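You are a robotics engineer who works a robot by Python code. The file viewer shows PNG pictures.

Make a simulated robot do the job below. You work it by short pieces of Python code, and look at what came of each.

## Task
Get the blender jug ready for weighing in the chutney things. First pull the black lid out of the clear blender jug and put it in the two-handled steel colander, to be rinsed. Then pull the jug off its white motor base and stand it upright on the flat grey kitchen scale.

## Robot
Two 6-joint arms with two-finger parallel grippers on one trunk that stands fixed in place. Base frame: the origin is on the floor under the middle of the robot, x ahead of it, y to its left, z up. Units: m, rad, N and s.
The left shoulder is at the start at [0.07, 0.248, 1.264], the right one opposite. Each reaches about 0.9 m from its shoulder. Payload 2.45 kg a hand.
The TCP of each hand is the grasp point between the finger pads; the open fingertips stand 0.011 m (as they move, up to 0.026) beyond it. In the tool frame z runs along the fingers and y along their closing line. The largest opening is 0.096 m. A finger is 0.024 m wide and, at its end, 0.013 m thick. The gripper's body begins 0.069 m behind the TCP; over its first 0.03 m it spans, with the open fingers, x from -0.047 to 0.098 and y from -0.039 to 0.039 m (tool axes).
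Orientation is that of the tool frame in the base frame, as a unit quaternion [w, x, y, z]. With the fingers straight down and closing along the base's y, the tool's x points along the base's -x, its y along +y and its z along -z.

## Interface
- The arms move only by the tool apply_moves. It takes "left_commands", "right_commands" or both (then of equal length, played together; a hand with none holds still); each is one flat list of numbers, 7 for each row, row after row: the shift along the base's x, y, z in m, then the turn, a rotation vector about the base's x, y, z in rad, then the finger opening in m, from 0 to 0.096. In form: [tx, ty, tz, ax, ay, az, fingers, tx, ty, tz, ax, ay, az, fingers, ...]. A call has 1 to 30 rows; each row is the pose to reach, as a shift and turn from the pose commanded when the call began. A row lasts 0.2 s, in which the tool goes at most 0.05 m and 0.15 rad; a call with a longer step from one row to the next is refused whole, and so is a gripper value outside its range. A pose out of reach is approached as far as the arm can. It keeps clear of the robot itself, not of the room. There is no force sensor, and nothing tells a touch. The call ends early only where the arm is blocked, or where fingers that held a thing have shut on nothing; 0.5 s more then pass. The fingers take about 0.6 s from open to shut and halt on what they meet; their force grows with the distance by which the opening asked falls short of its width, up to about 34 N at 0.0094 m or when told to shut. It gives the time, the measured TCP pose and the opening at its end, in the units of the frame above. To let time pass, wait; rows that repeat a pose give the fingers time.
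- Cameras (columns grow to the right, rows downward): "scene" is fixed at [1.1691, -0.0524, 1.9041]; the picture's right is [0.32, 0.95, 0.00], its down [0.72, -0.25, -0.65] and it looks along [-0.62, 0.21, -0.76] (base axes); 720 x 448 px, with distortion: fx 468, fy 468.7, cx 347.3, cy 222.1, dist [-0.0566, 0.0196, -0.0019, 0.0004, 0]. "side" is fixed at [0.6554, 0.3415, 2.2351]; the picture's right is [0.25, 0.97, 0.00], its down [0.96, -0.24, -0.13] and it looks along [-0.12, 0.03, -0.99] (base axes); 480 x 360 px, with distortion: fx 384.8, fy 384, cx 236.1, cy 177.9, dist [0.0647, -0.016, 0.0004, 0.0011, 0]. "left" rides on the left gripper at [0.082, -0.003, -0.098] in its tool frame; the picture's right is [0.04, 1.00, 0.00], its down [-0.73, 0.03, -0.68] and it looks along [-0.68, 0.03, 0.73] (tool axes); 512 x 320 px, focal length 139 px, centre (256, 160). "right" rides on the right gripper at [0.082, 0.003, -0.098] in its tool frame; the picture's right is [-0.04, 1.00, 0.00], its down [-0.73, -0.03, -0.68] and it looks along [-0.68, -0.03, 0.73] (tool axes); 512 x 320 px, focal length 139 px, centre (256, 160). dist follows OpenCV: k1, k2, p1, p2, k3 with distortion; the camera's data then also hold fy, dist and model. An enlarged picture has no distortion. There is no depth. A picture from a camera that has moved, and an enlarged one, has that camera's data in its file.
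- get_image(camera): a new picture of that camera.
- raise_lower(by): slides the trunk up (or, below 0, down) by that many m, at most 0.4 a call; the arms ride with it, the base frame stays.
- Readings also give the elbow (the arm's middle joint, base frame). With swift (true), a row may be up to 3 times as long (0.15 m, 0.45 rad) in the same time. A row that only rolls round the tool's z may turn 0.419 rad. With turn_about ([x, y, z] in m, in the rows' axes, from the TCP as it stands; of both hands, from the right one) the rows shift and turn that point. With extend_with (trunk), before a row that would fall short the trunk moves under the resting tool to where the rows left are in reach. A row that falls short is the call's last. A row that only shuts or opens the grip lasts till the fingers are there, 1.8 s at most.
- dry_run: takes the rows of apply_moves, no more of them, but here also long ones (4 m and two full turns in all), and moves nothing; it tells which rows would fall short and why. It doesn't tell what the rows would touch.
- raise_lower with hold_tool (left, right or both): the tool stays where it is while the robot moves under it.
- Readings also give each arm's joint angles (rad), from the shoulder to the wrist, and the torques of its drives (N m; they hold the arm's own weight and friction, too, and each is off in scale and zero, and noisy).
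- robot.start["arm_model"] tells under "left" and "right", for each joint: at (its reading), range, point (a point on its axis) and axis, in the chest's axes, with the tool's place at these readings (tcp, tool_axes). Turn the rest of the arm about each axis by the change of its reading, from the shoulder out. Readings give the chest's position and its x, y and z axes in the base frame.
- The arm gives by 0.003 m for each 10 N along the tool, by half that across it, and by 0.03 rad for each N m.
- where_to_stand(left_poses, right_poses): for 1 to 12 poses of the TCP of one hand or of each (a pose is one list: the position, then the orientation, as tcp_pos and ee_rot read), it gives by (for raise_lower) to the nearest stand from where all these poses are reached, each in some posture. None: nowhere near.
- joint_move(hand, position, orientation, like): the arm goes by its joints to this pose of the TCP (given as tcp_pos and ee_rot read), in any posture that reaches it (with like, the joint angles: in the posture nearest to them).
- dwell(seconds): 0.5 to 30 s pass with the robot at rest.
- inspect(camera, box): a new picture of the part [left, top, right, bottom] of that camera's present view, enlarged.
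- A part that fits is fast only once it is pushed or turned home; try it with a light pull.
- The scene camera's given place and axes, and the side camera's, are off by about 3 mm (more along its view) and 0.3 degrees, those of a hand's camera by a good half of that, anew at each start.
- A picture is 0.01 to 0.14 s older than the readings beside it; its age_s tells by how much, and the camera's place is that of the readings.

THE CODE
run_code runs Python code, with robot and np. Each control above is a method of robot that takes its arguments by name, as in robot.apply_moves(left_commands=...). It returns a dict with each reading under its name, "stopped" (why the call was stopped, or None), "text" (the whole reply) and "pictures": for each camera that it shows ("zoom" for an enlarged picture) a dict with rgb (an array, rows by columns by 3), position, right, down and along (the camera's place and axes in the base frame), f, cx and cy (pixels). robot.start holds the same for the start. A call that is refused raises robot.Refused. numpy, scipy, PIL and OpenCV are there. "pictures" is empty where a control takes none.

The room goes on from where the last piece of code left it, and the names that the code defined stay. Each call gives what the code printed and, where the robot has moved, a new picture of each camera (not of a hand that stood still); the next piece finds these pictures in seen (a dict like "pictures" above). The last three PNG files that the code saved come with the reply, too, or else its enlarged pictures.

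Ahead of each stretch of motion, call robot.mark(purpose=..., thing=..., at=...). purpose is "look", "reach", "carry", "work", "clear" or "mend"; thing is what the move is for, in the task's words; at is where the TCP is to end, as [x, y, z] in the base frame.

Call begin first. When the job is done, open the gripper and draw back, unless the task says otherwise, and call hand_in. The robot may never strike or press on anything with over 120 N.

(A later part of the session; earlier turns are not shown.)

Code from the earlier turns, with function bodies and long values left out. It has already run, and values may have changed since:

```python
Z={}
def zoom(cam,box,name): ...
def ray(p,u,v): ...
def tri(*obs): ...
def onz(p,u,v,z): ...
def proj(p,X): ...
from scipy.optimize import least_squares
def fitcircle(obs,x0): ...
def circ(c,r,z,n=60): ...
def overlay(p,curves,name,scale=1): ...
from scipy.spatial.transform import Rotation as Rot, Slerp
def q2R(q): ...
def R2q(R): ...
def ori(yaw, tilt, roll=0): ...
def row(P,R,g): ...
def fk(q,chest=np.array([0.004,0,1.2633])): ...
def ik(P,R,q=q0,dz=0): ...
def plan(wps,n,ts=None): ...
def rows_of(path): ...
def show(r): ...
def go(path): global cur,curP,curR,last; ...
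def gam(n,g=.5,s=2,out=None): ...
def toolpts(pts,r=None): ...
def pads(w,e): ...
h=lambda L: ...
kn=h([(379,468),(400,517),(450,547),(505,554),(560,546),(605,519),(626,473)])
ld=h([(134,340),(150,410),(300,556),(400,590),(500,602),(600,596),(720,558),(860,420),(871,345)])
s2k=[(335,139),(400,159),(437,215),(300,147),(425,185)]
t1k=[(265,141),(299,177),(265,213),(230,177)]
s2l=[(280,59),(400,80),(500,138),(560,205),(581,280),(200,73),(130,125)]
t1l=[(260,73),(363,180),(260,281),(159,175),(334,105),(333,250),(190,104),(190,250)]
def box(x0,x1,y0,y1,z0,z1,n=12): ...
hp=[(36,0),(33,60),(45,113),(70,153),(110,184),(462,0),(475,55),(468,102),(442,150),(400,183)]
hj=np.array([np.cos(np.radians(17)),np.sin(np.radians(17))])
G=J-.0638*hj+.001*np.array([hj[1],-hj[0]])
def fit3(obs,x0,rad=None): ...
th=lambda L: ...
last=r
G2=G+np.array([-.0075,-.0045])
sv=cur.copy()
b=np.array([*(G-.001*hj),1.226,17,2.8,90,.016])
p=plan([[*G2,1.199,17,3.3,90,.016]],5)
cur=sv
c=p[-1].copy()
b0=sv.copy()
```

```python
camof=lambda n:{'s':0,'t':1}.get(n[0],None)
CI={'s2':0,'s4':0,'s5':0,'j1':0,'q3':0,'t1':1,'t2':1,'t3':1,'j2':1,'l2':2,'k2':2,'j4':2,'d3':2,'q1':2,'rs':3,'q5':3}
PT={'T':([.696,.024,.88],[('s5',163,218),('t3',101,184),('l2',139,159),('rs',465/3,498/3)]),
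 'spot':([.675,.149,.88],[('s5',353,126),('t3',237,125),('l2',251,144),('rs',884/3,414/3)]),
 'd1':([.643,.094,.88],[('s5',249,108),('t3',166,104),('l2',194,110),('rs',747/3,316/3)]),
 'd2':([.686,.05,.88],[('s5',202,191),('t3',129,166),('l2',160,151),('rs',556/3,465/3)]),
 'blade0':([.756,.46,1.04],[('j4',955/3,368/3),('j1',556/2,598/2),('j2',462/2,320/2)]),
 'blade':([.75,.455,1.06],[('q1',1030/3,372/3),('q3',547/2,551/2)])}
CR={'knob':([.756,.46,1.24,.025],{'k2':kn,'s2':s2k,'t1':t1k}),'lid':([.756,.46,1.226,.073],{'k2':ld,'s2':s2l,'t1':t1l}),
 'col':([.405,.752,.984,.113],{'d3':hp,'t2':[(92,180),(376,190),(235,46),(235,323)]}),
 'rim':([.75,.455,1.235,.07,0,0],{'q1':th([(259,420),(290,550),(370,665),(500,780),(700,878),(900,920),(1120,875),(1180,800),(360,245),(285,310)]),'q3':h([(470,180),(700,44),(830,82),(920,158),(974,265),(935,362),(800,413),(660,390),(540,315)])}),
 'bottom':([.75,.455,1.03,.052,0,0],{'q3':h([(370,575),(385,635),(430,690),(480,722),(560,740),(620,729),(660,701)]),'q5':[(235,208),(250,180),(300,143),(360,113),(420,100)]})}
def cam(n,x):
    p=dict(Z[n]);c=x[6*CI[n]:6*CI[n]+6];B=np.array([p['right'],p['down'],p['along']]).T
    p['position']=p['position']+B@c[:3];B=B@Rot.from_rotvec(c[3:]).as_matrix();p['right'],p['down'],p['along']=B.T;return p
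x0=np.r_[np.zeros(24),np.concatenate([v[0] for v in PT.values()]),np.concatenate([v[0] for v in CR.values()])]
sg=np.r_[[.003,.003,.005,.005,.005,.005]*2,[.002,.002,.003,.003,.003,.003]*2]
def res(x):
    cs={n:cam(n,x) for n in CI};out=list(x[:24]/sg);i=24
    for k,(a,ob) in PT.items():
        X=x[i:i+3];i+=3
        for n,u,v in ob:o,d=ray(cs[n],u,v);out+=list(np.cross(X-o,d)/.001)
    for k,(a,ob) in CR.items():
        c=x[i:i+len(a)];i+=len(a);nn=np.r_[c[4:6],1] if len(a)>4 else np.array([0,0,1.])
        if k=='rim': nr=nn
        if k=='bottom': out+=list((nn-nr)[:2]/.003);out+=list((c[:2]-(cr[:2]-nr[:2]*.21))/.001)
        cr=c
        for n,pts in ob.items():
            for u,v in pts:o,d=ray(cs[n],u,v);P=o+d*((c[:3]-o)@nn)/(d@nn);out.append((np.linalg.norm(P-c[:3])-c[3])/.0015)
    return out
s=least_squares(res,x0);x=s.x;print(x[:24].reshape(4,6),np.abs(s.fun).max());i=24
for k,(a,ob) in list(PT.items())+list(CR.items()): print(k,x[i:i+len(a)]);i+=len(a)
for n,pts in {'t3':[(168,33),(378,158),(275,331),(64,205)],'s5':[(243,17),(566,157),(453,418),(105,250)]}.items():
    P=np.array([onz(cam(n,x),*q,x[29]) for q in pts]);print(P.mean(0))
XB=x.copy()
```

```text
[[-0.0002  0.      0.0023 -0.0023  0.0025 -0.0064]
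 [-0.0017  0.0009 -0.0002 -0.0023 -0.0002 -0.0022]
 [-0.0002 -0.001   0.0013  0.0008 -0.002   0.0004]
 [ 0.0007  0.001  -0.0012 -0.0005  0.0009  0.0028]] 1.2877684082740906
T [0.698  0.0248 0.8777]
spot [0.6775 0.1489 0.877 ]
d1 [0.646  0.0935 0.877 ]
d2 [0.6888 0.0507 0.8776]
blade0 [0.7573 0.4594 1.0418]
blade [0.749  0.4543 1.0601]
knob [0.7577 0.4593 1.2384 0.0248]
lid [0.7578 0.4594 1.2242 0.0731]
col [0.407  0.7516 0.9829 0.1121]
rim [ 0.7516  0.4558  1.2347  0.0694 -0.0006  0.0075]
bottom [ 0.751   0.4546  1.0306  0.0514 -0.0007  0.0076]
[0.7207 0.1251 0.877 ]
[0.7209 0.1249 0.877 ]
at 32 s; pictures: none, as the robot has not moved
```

```python
o=[17,4.5,90,0]
p=plan([[.686,.429,1.243,*o],[.657,.33,1.243,*o],[.657,.20,1.175,*o],[.662,.115,1.108,*o],[.6625,.109,1.082,*o],[.6625,.109,1.0655,*o]],23,ts=[1.6,4,4.6,3.8,2.2,2.6])
print(p[:,:3],np.linalg.norm(np.diff(p[:,:3],axis=0),axis=1).max())
t=robot.dry_run(left_commands=rows_of(p))['text'];print(t)
assert 'every row' in t
robot.mark(purpose='carry',thing='clear blender jug',at=[.6625,.109,1.0655])
go(p)
zoom('scene',[285,260,465,410],'u1');zoom('right',[312,62,442,182],'u2');zoom('left',[60,20,290,210],'u3')
```

```text
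[[0.6884 0.4352 1.2239]
 [0.6877 0.4334 1.2348]
 [0.6858 0.4286 1.243 ]
 [0.6803 0.4154 1.243 ]
 [0.6713 0.3924 1.243 ]
 [0.6625 0.3646 1.243 ]
 [0.6573 0.3369 1.243 ]
 [0.657  0.3118 1.2405]
 [0.657  0.2852 1.2301]
 [0.657  0.258  1.2144]
 [0.657  0.2313 1.1964]
 [0.657  0.2063 1.1791]
 [0.6574 0.182  1.1634]
 [0.6588 0.156  1.1462]
 [0.6605 0.1329 1.1289]
 [0.6618 0.1177 1.1133]
 [0.6622 0.1126 1.1004]
 [0.6624 0.1098 1.089 ]
 [0.6625 0.109  1.0803]
 [0.6625 0.109  1.0733]
 [0.6625 0.109  1.0684]
 [0.6625 0.109  1.0662]
 [0.6625 0.109  1.0655]] 0.03219061481631336
every row is in reach
stopped None t 37.5
tcp [0.6597, 0.1104, 1.0681] grip 0.0026 q [2.196, -0.297, 0.0, 1.295, 0.178, -0.813, 1.998] tau [26.4, 4.7, 0.4, -7.98, -0.23, 0.77, 0.02] chest [0.0056, -0.0001, 1.2636]
err [-0.0028  0.0014  0.0026] [ 0.0028 -0.0011 -0.0012]
u1 (450, 720, 3) {'position': array([ 1.1691, -0.0524,  1.9041]), 'right': array([0.3232, 0.9463, 0.    ]), 'down': array([ 0.7189, -0.2455, -0.6502]), 'along': array([-0.6154,  0.2102, -0.7597]), 'f': 1381.7, 'cx': 276.9, 'cy': -112.0, 'age_s': 0.082}
u2 (320, 512, 3) {'position': array([ 0.4831, -0.2465,  1.4212]), 'right': array([0.0395, 0.9992, 0.0018]), 'down': array([ 0.7349, -0.0302,  0.6774]), 'along': array([ 0.677 , -0.0254, -0.7356]), 'f': 369.5, 'cx': -66.7, 'cy': 261.3, 'age_s': 0.031}
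u3 (320, 512, 3) {'position': array([0.6805, 0.0299, 1.1669]), 'right': array([-0.9407, -0.3296, -0.0812]), 'down': array([-0.2957,  0.6778,  0.6731]), 'along': array([-0.1669,  0.6572, -0.735 ]), 'f': 233.4, 'cx': 392.4, 'cy': 235.8, 'age_s': 0.053}
at 38 s; pictures: scene, left, side, u1.png, u2.png, u3.png
```

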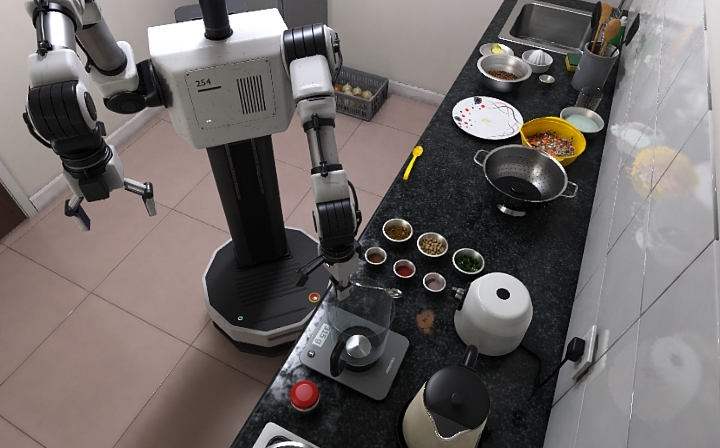

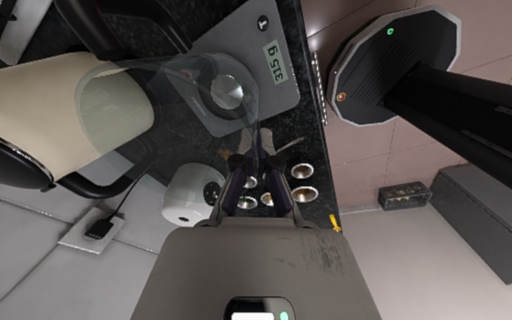

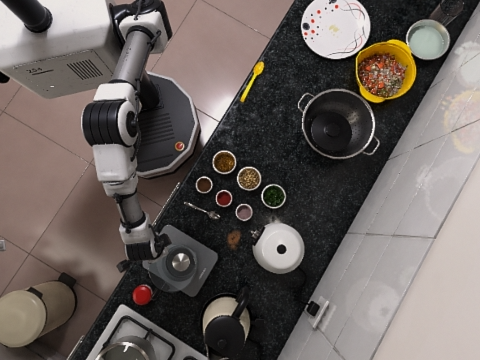

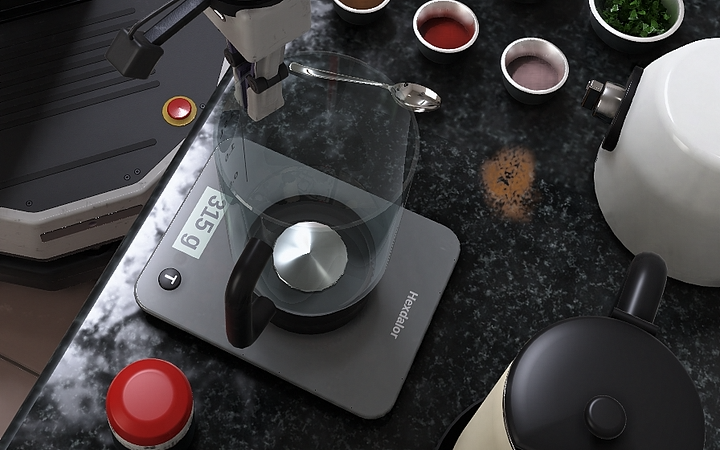

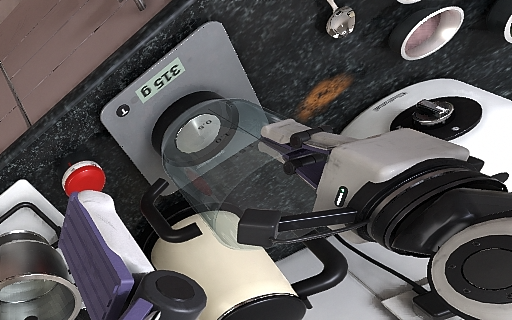

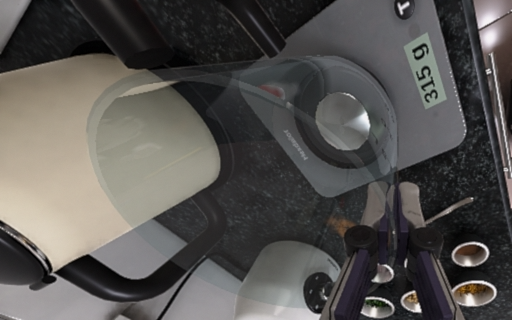

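```python
robot.mark(purpose='clear',thing='clear blender jug',at=[.56,.11,1.23])
sv=cur.copy();a=np.array([.6625,.109,1.0645,17,4.0,90,0]);b=a.copy();b[6]=.035;cur=b
p=plan([[.659,.108,1.135,17,4,90,.04],[.63,.108,1.19,17,4,90,.07],[.56,.11,1.23,17,4,90,.096]],9);cur=sv
p=np.vstack([a,b,p])
t=robot.dry_run(left_commands=rows_of(p))['text'];print(t)
assert 'every row' in t
go(p)
zoom('scene',[285,240,545,410],'v1');zoom('side',[125,70,395,310],'v2');zoom('right',[332,62,512,182],'v3')
```

```text
left hand would fall short: row 7, 8, 9, 10, 11 (row 7: the arm would meet the robot's body; short by 0.029 m and 0.0 rad; the last pose is in reach with the trunk moved by -0.15 m; with extend_with the robot looks for a place from which the rows are in reach)
Traceback (most recent call last):
  File "code35", line 7, in <module>
    assert 'every row' in t
           ^^^^^^^^^^^^^^^^
AssertionError
at 38 s; pictures: scene, side
```

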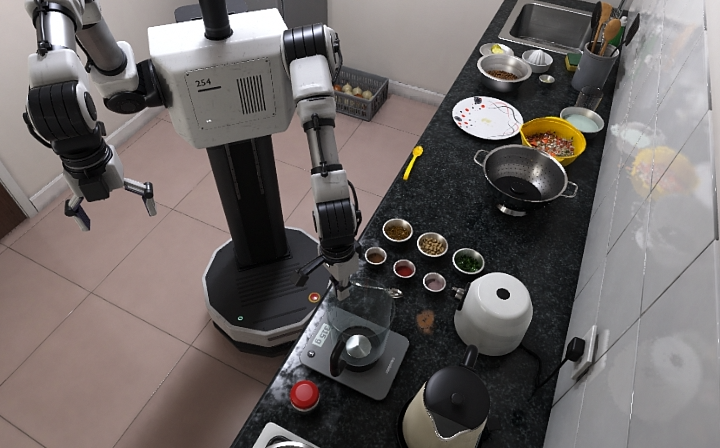

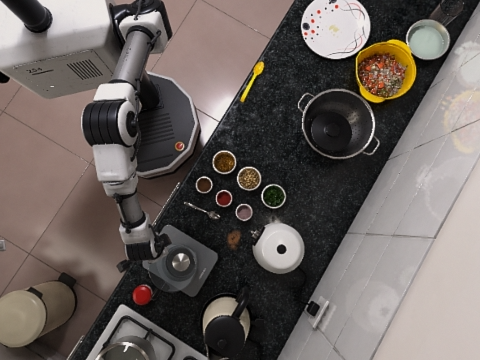

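```python
sv=cur.copy();cur=b
p=plan([[.659,.109,1.13,17,4,90,.04],[.638,.135,1.175,17,4,90,.065],[.58,.21,1.22,17,4,90,.096]],10);cur=sv
p=np.vstack([a,b,p])
t=robot.dry_run(left_commands=rows_of(p))['text'];print(t)
assert 'every row' in t
robot.mark(purpose='clear',thing='clear blender jug',at=[.58,.21,1.22])
go(p)
zoom('scene',[285,240,545,410],'v1');zoom('side',[125,70,395,310],'v2');zoom('right',[332,62,512,182],'v3')
```

```text
every row is in reach
stopped None t 40.9
tcp [0.5778, 0.2095, 1.2219] grip 0.0949 q [2.627, -0.108, 0.0, 1.632, 0.087, -0.923, 1.871] tau [19.43, 1.85, 0.58, -7.11, -0.07, 0.09, 0.06] chest [0.0037, -0.0003, 1.2647]
err [-0.0022 -0.0005  0.0019] [ 0.0013 -0.0015 -0.0013]
v1 (450, 720, 3) {'position': array([ 1.1691, -0.0524,  1.9041]), 'right': array([0.3232, 0.9463, 0.    ]), 'down': array([ 0.7189, -0.2455, -0.6502]), 'along': array([-0.6154,  0.2102, -0.7597]), 'f': 1213.1, 'cx': 180.5, 'cy': -46.6, 'age_s': 0.058}
v2 (358, 480, 3) {'position': array([0.6554, 0.3415, 2.2351]), 'right': array([0.2452, 0.9695, 0.    ]), 'down': array([ 0.9615, -0.2432, -0.1277]), 'along': array([-0.1238,  0.0313, -0.9918]), 'f': 577.3, 'cx': 205.0, 'cy': 161.3, 'age_s': 0.085}
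v3 (320, 512, 3) {'position': array([ 0.4815, -0.2462,  1.4221]), 'right': array([0.0395, 0.9992, 0.003 ]), 'down': array([ 0.7354, -0.031 ,  0.6769]), 'along': array([ 0.6765, -0.0245, -0.7361]), 'f': 369.5, 'cx': -170.7, 'cy': 261.3, 'age_s': 0.04}
at 41 s; pictures: scene, left, side, v1.png, v2.png, v3.png
```

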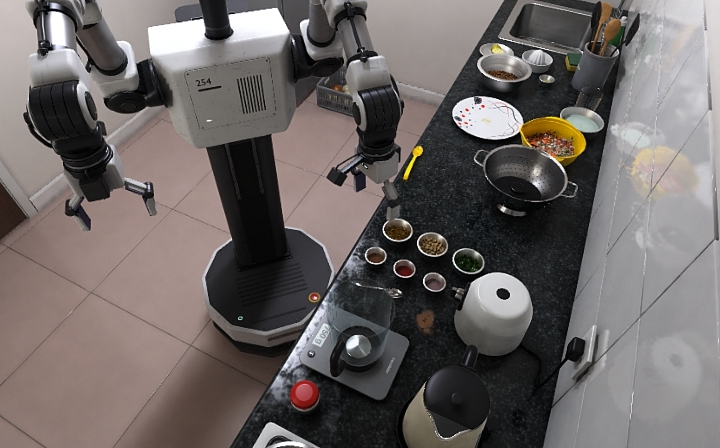

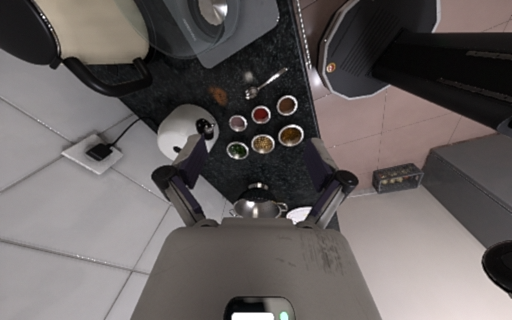

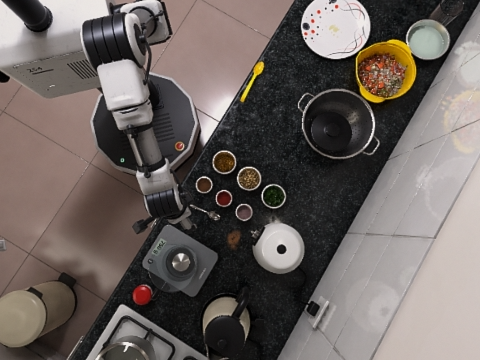

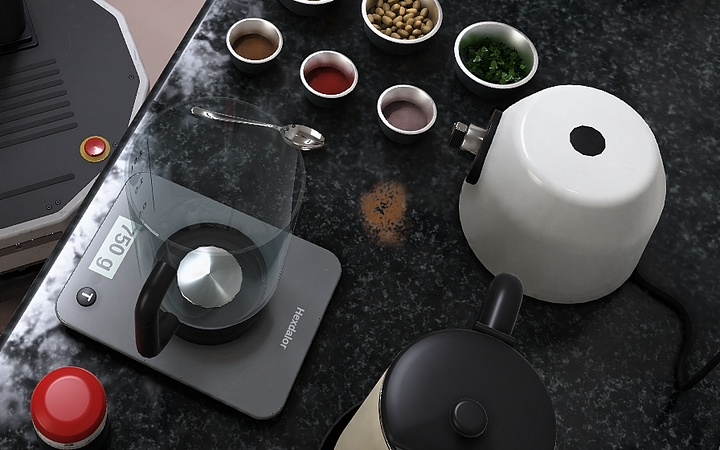

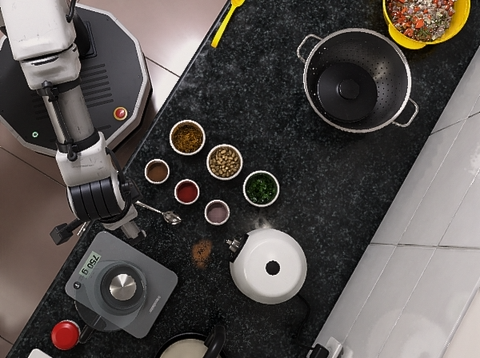

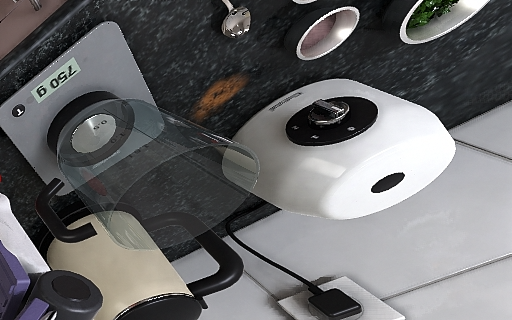

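Request:
hand_in()

```text
Handed in.
```

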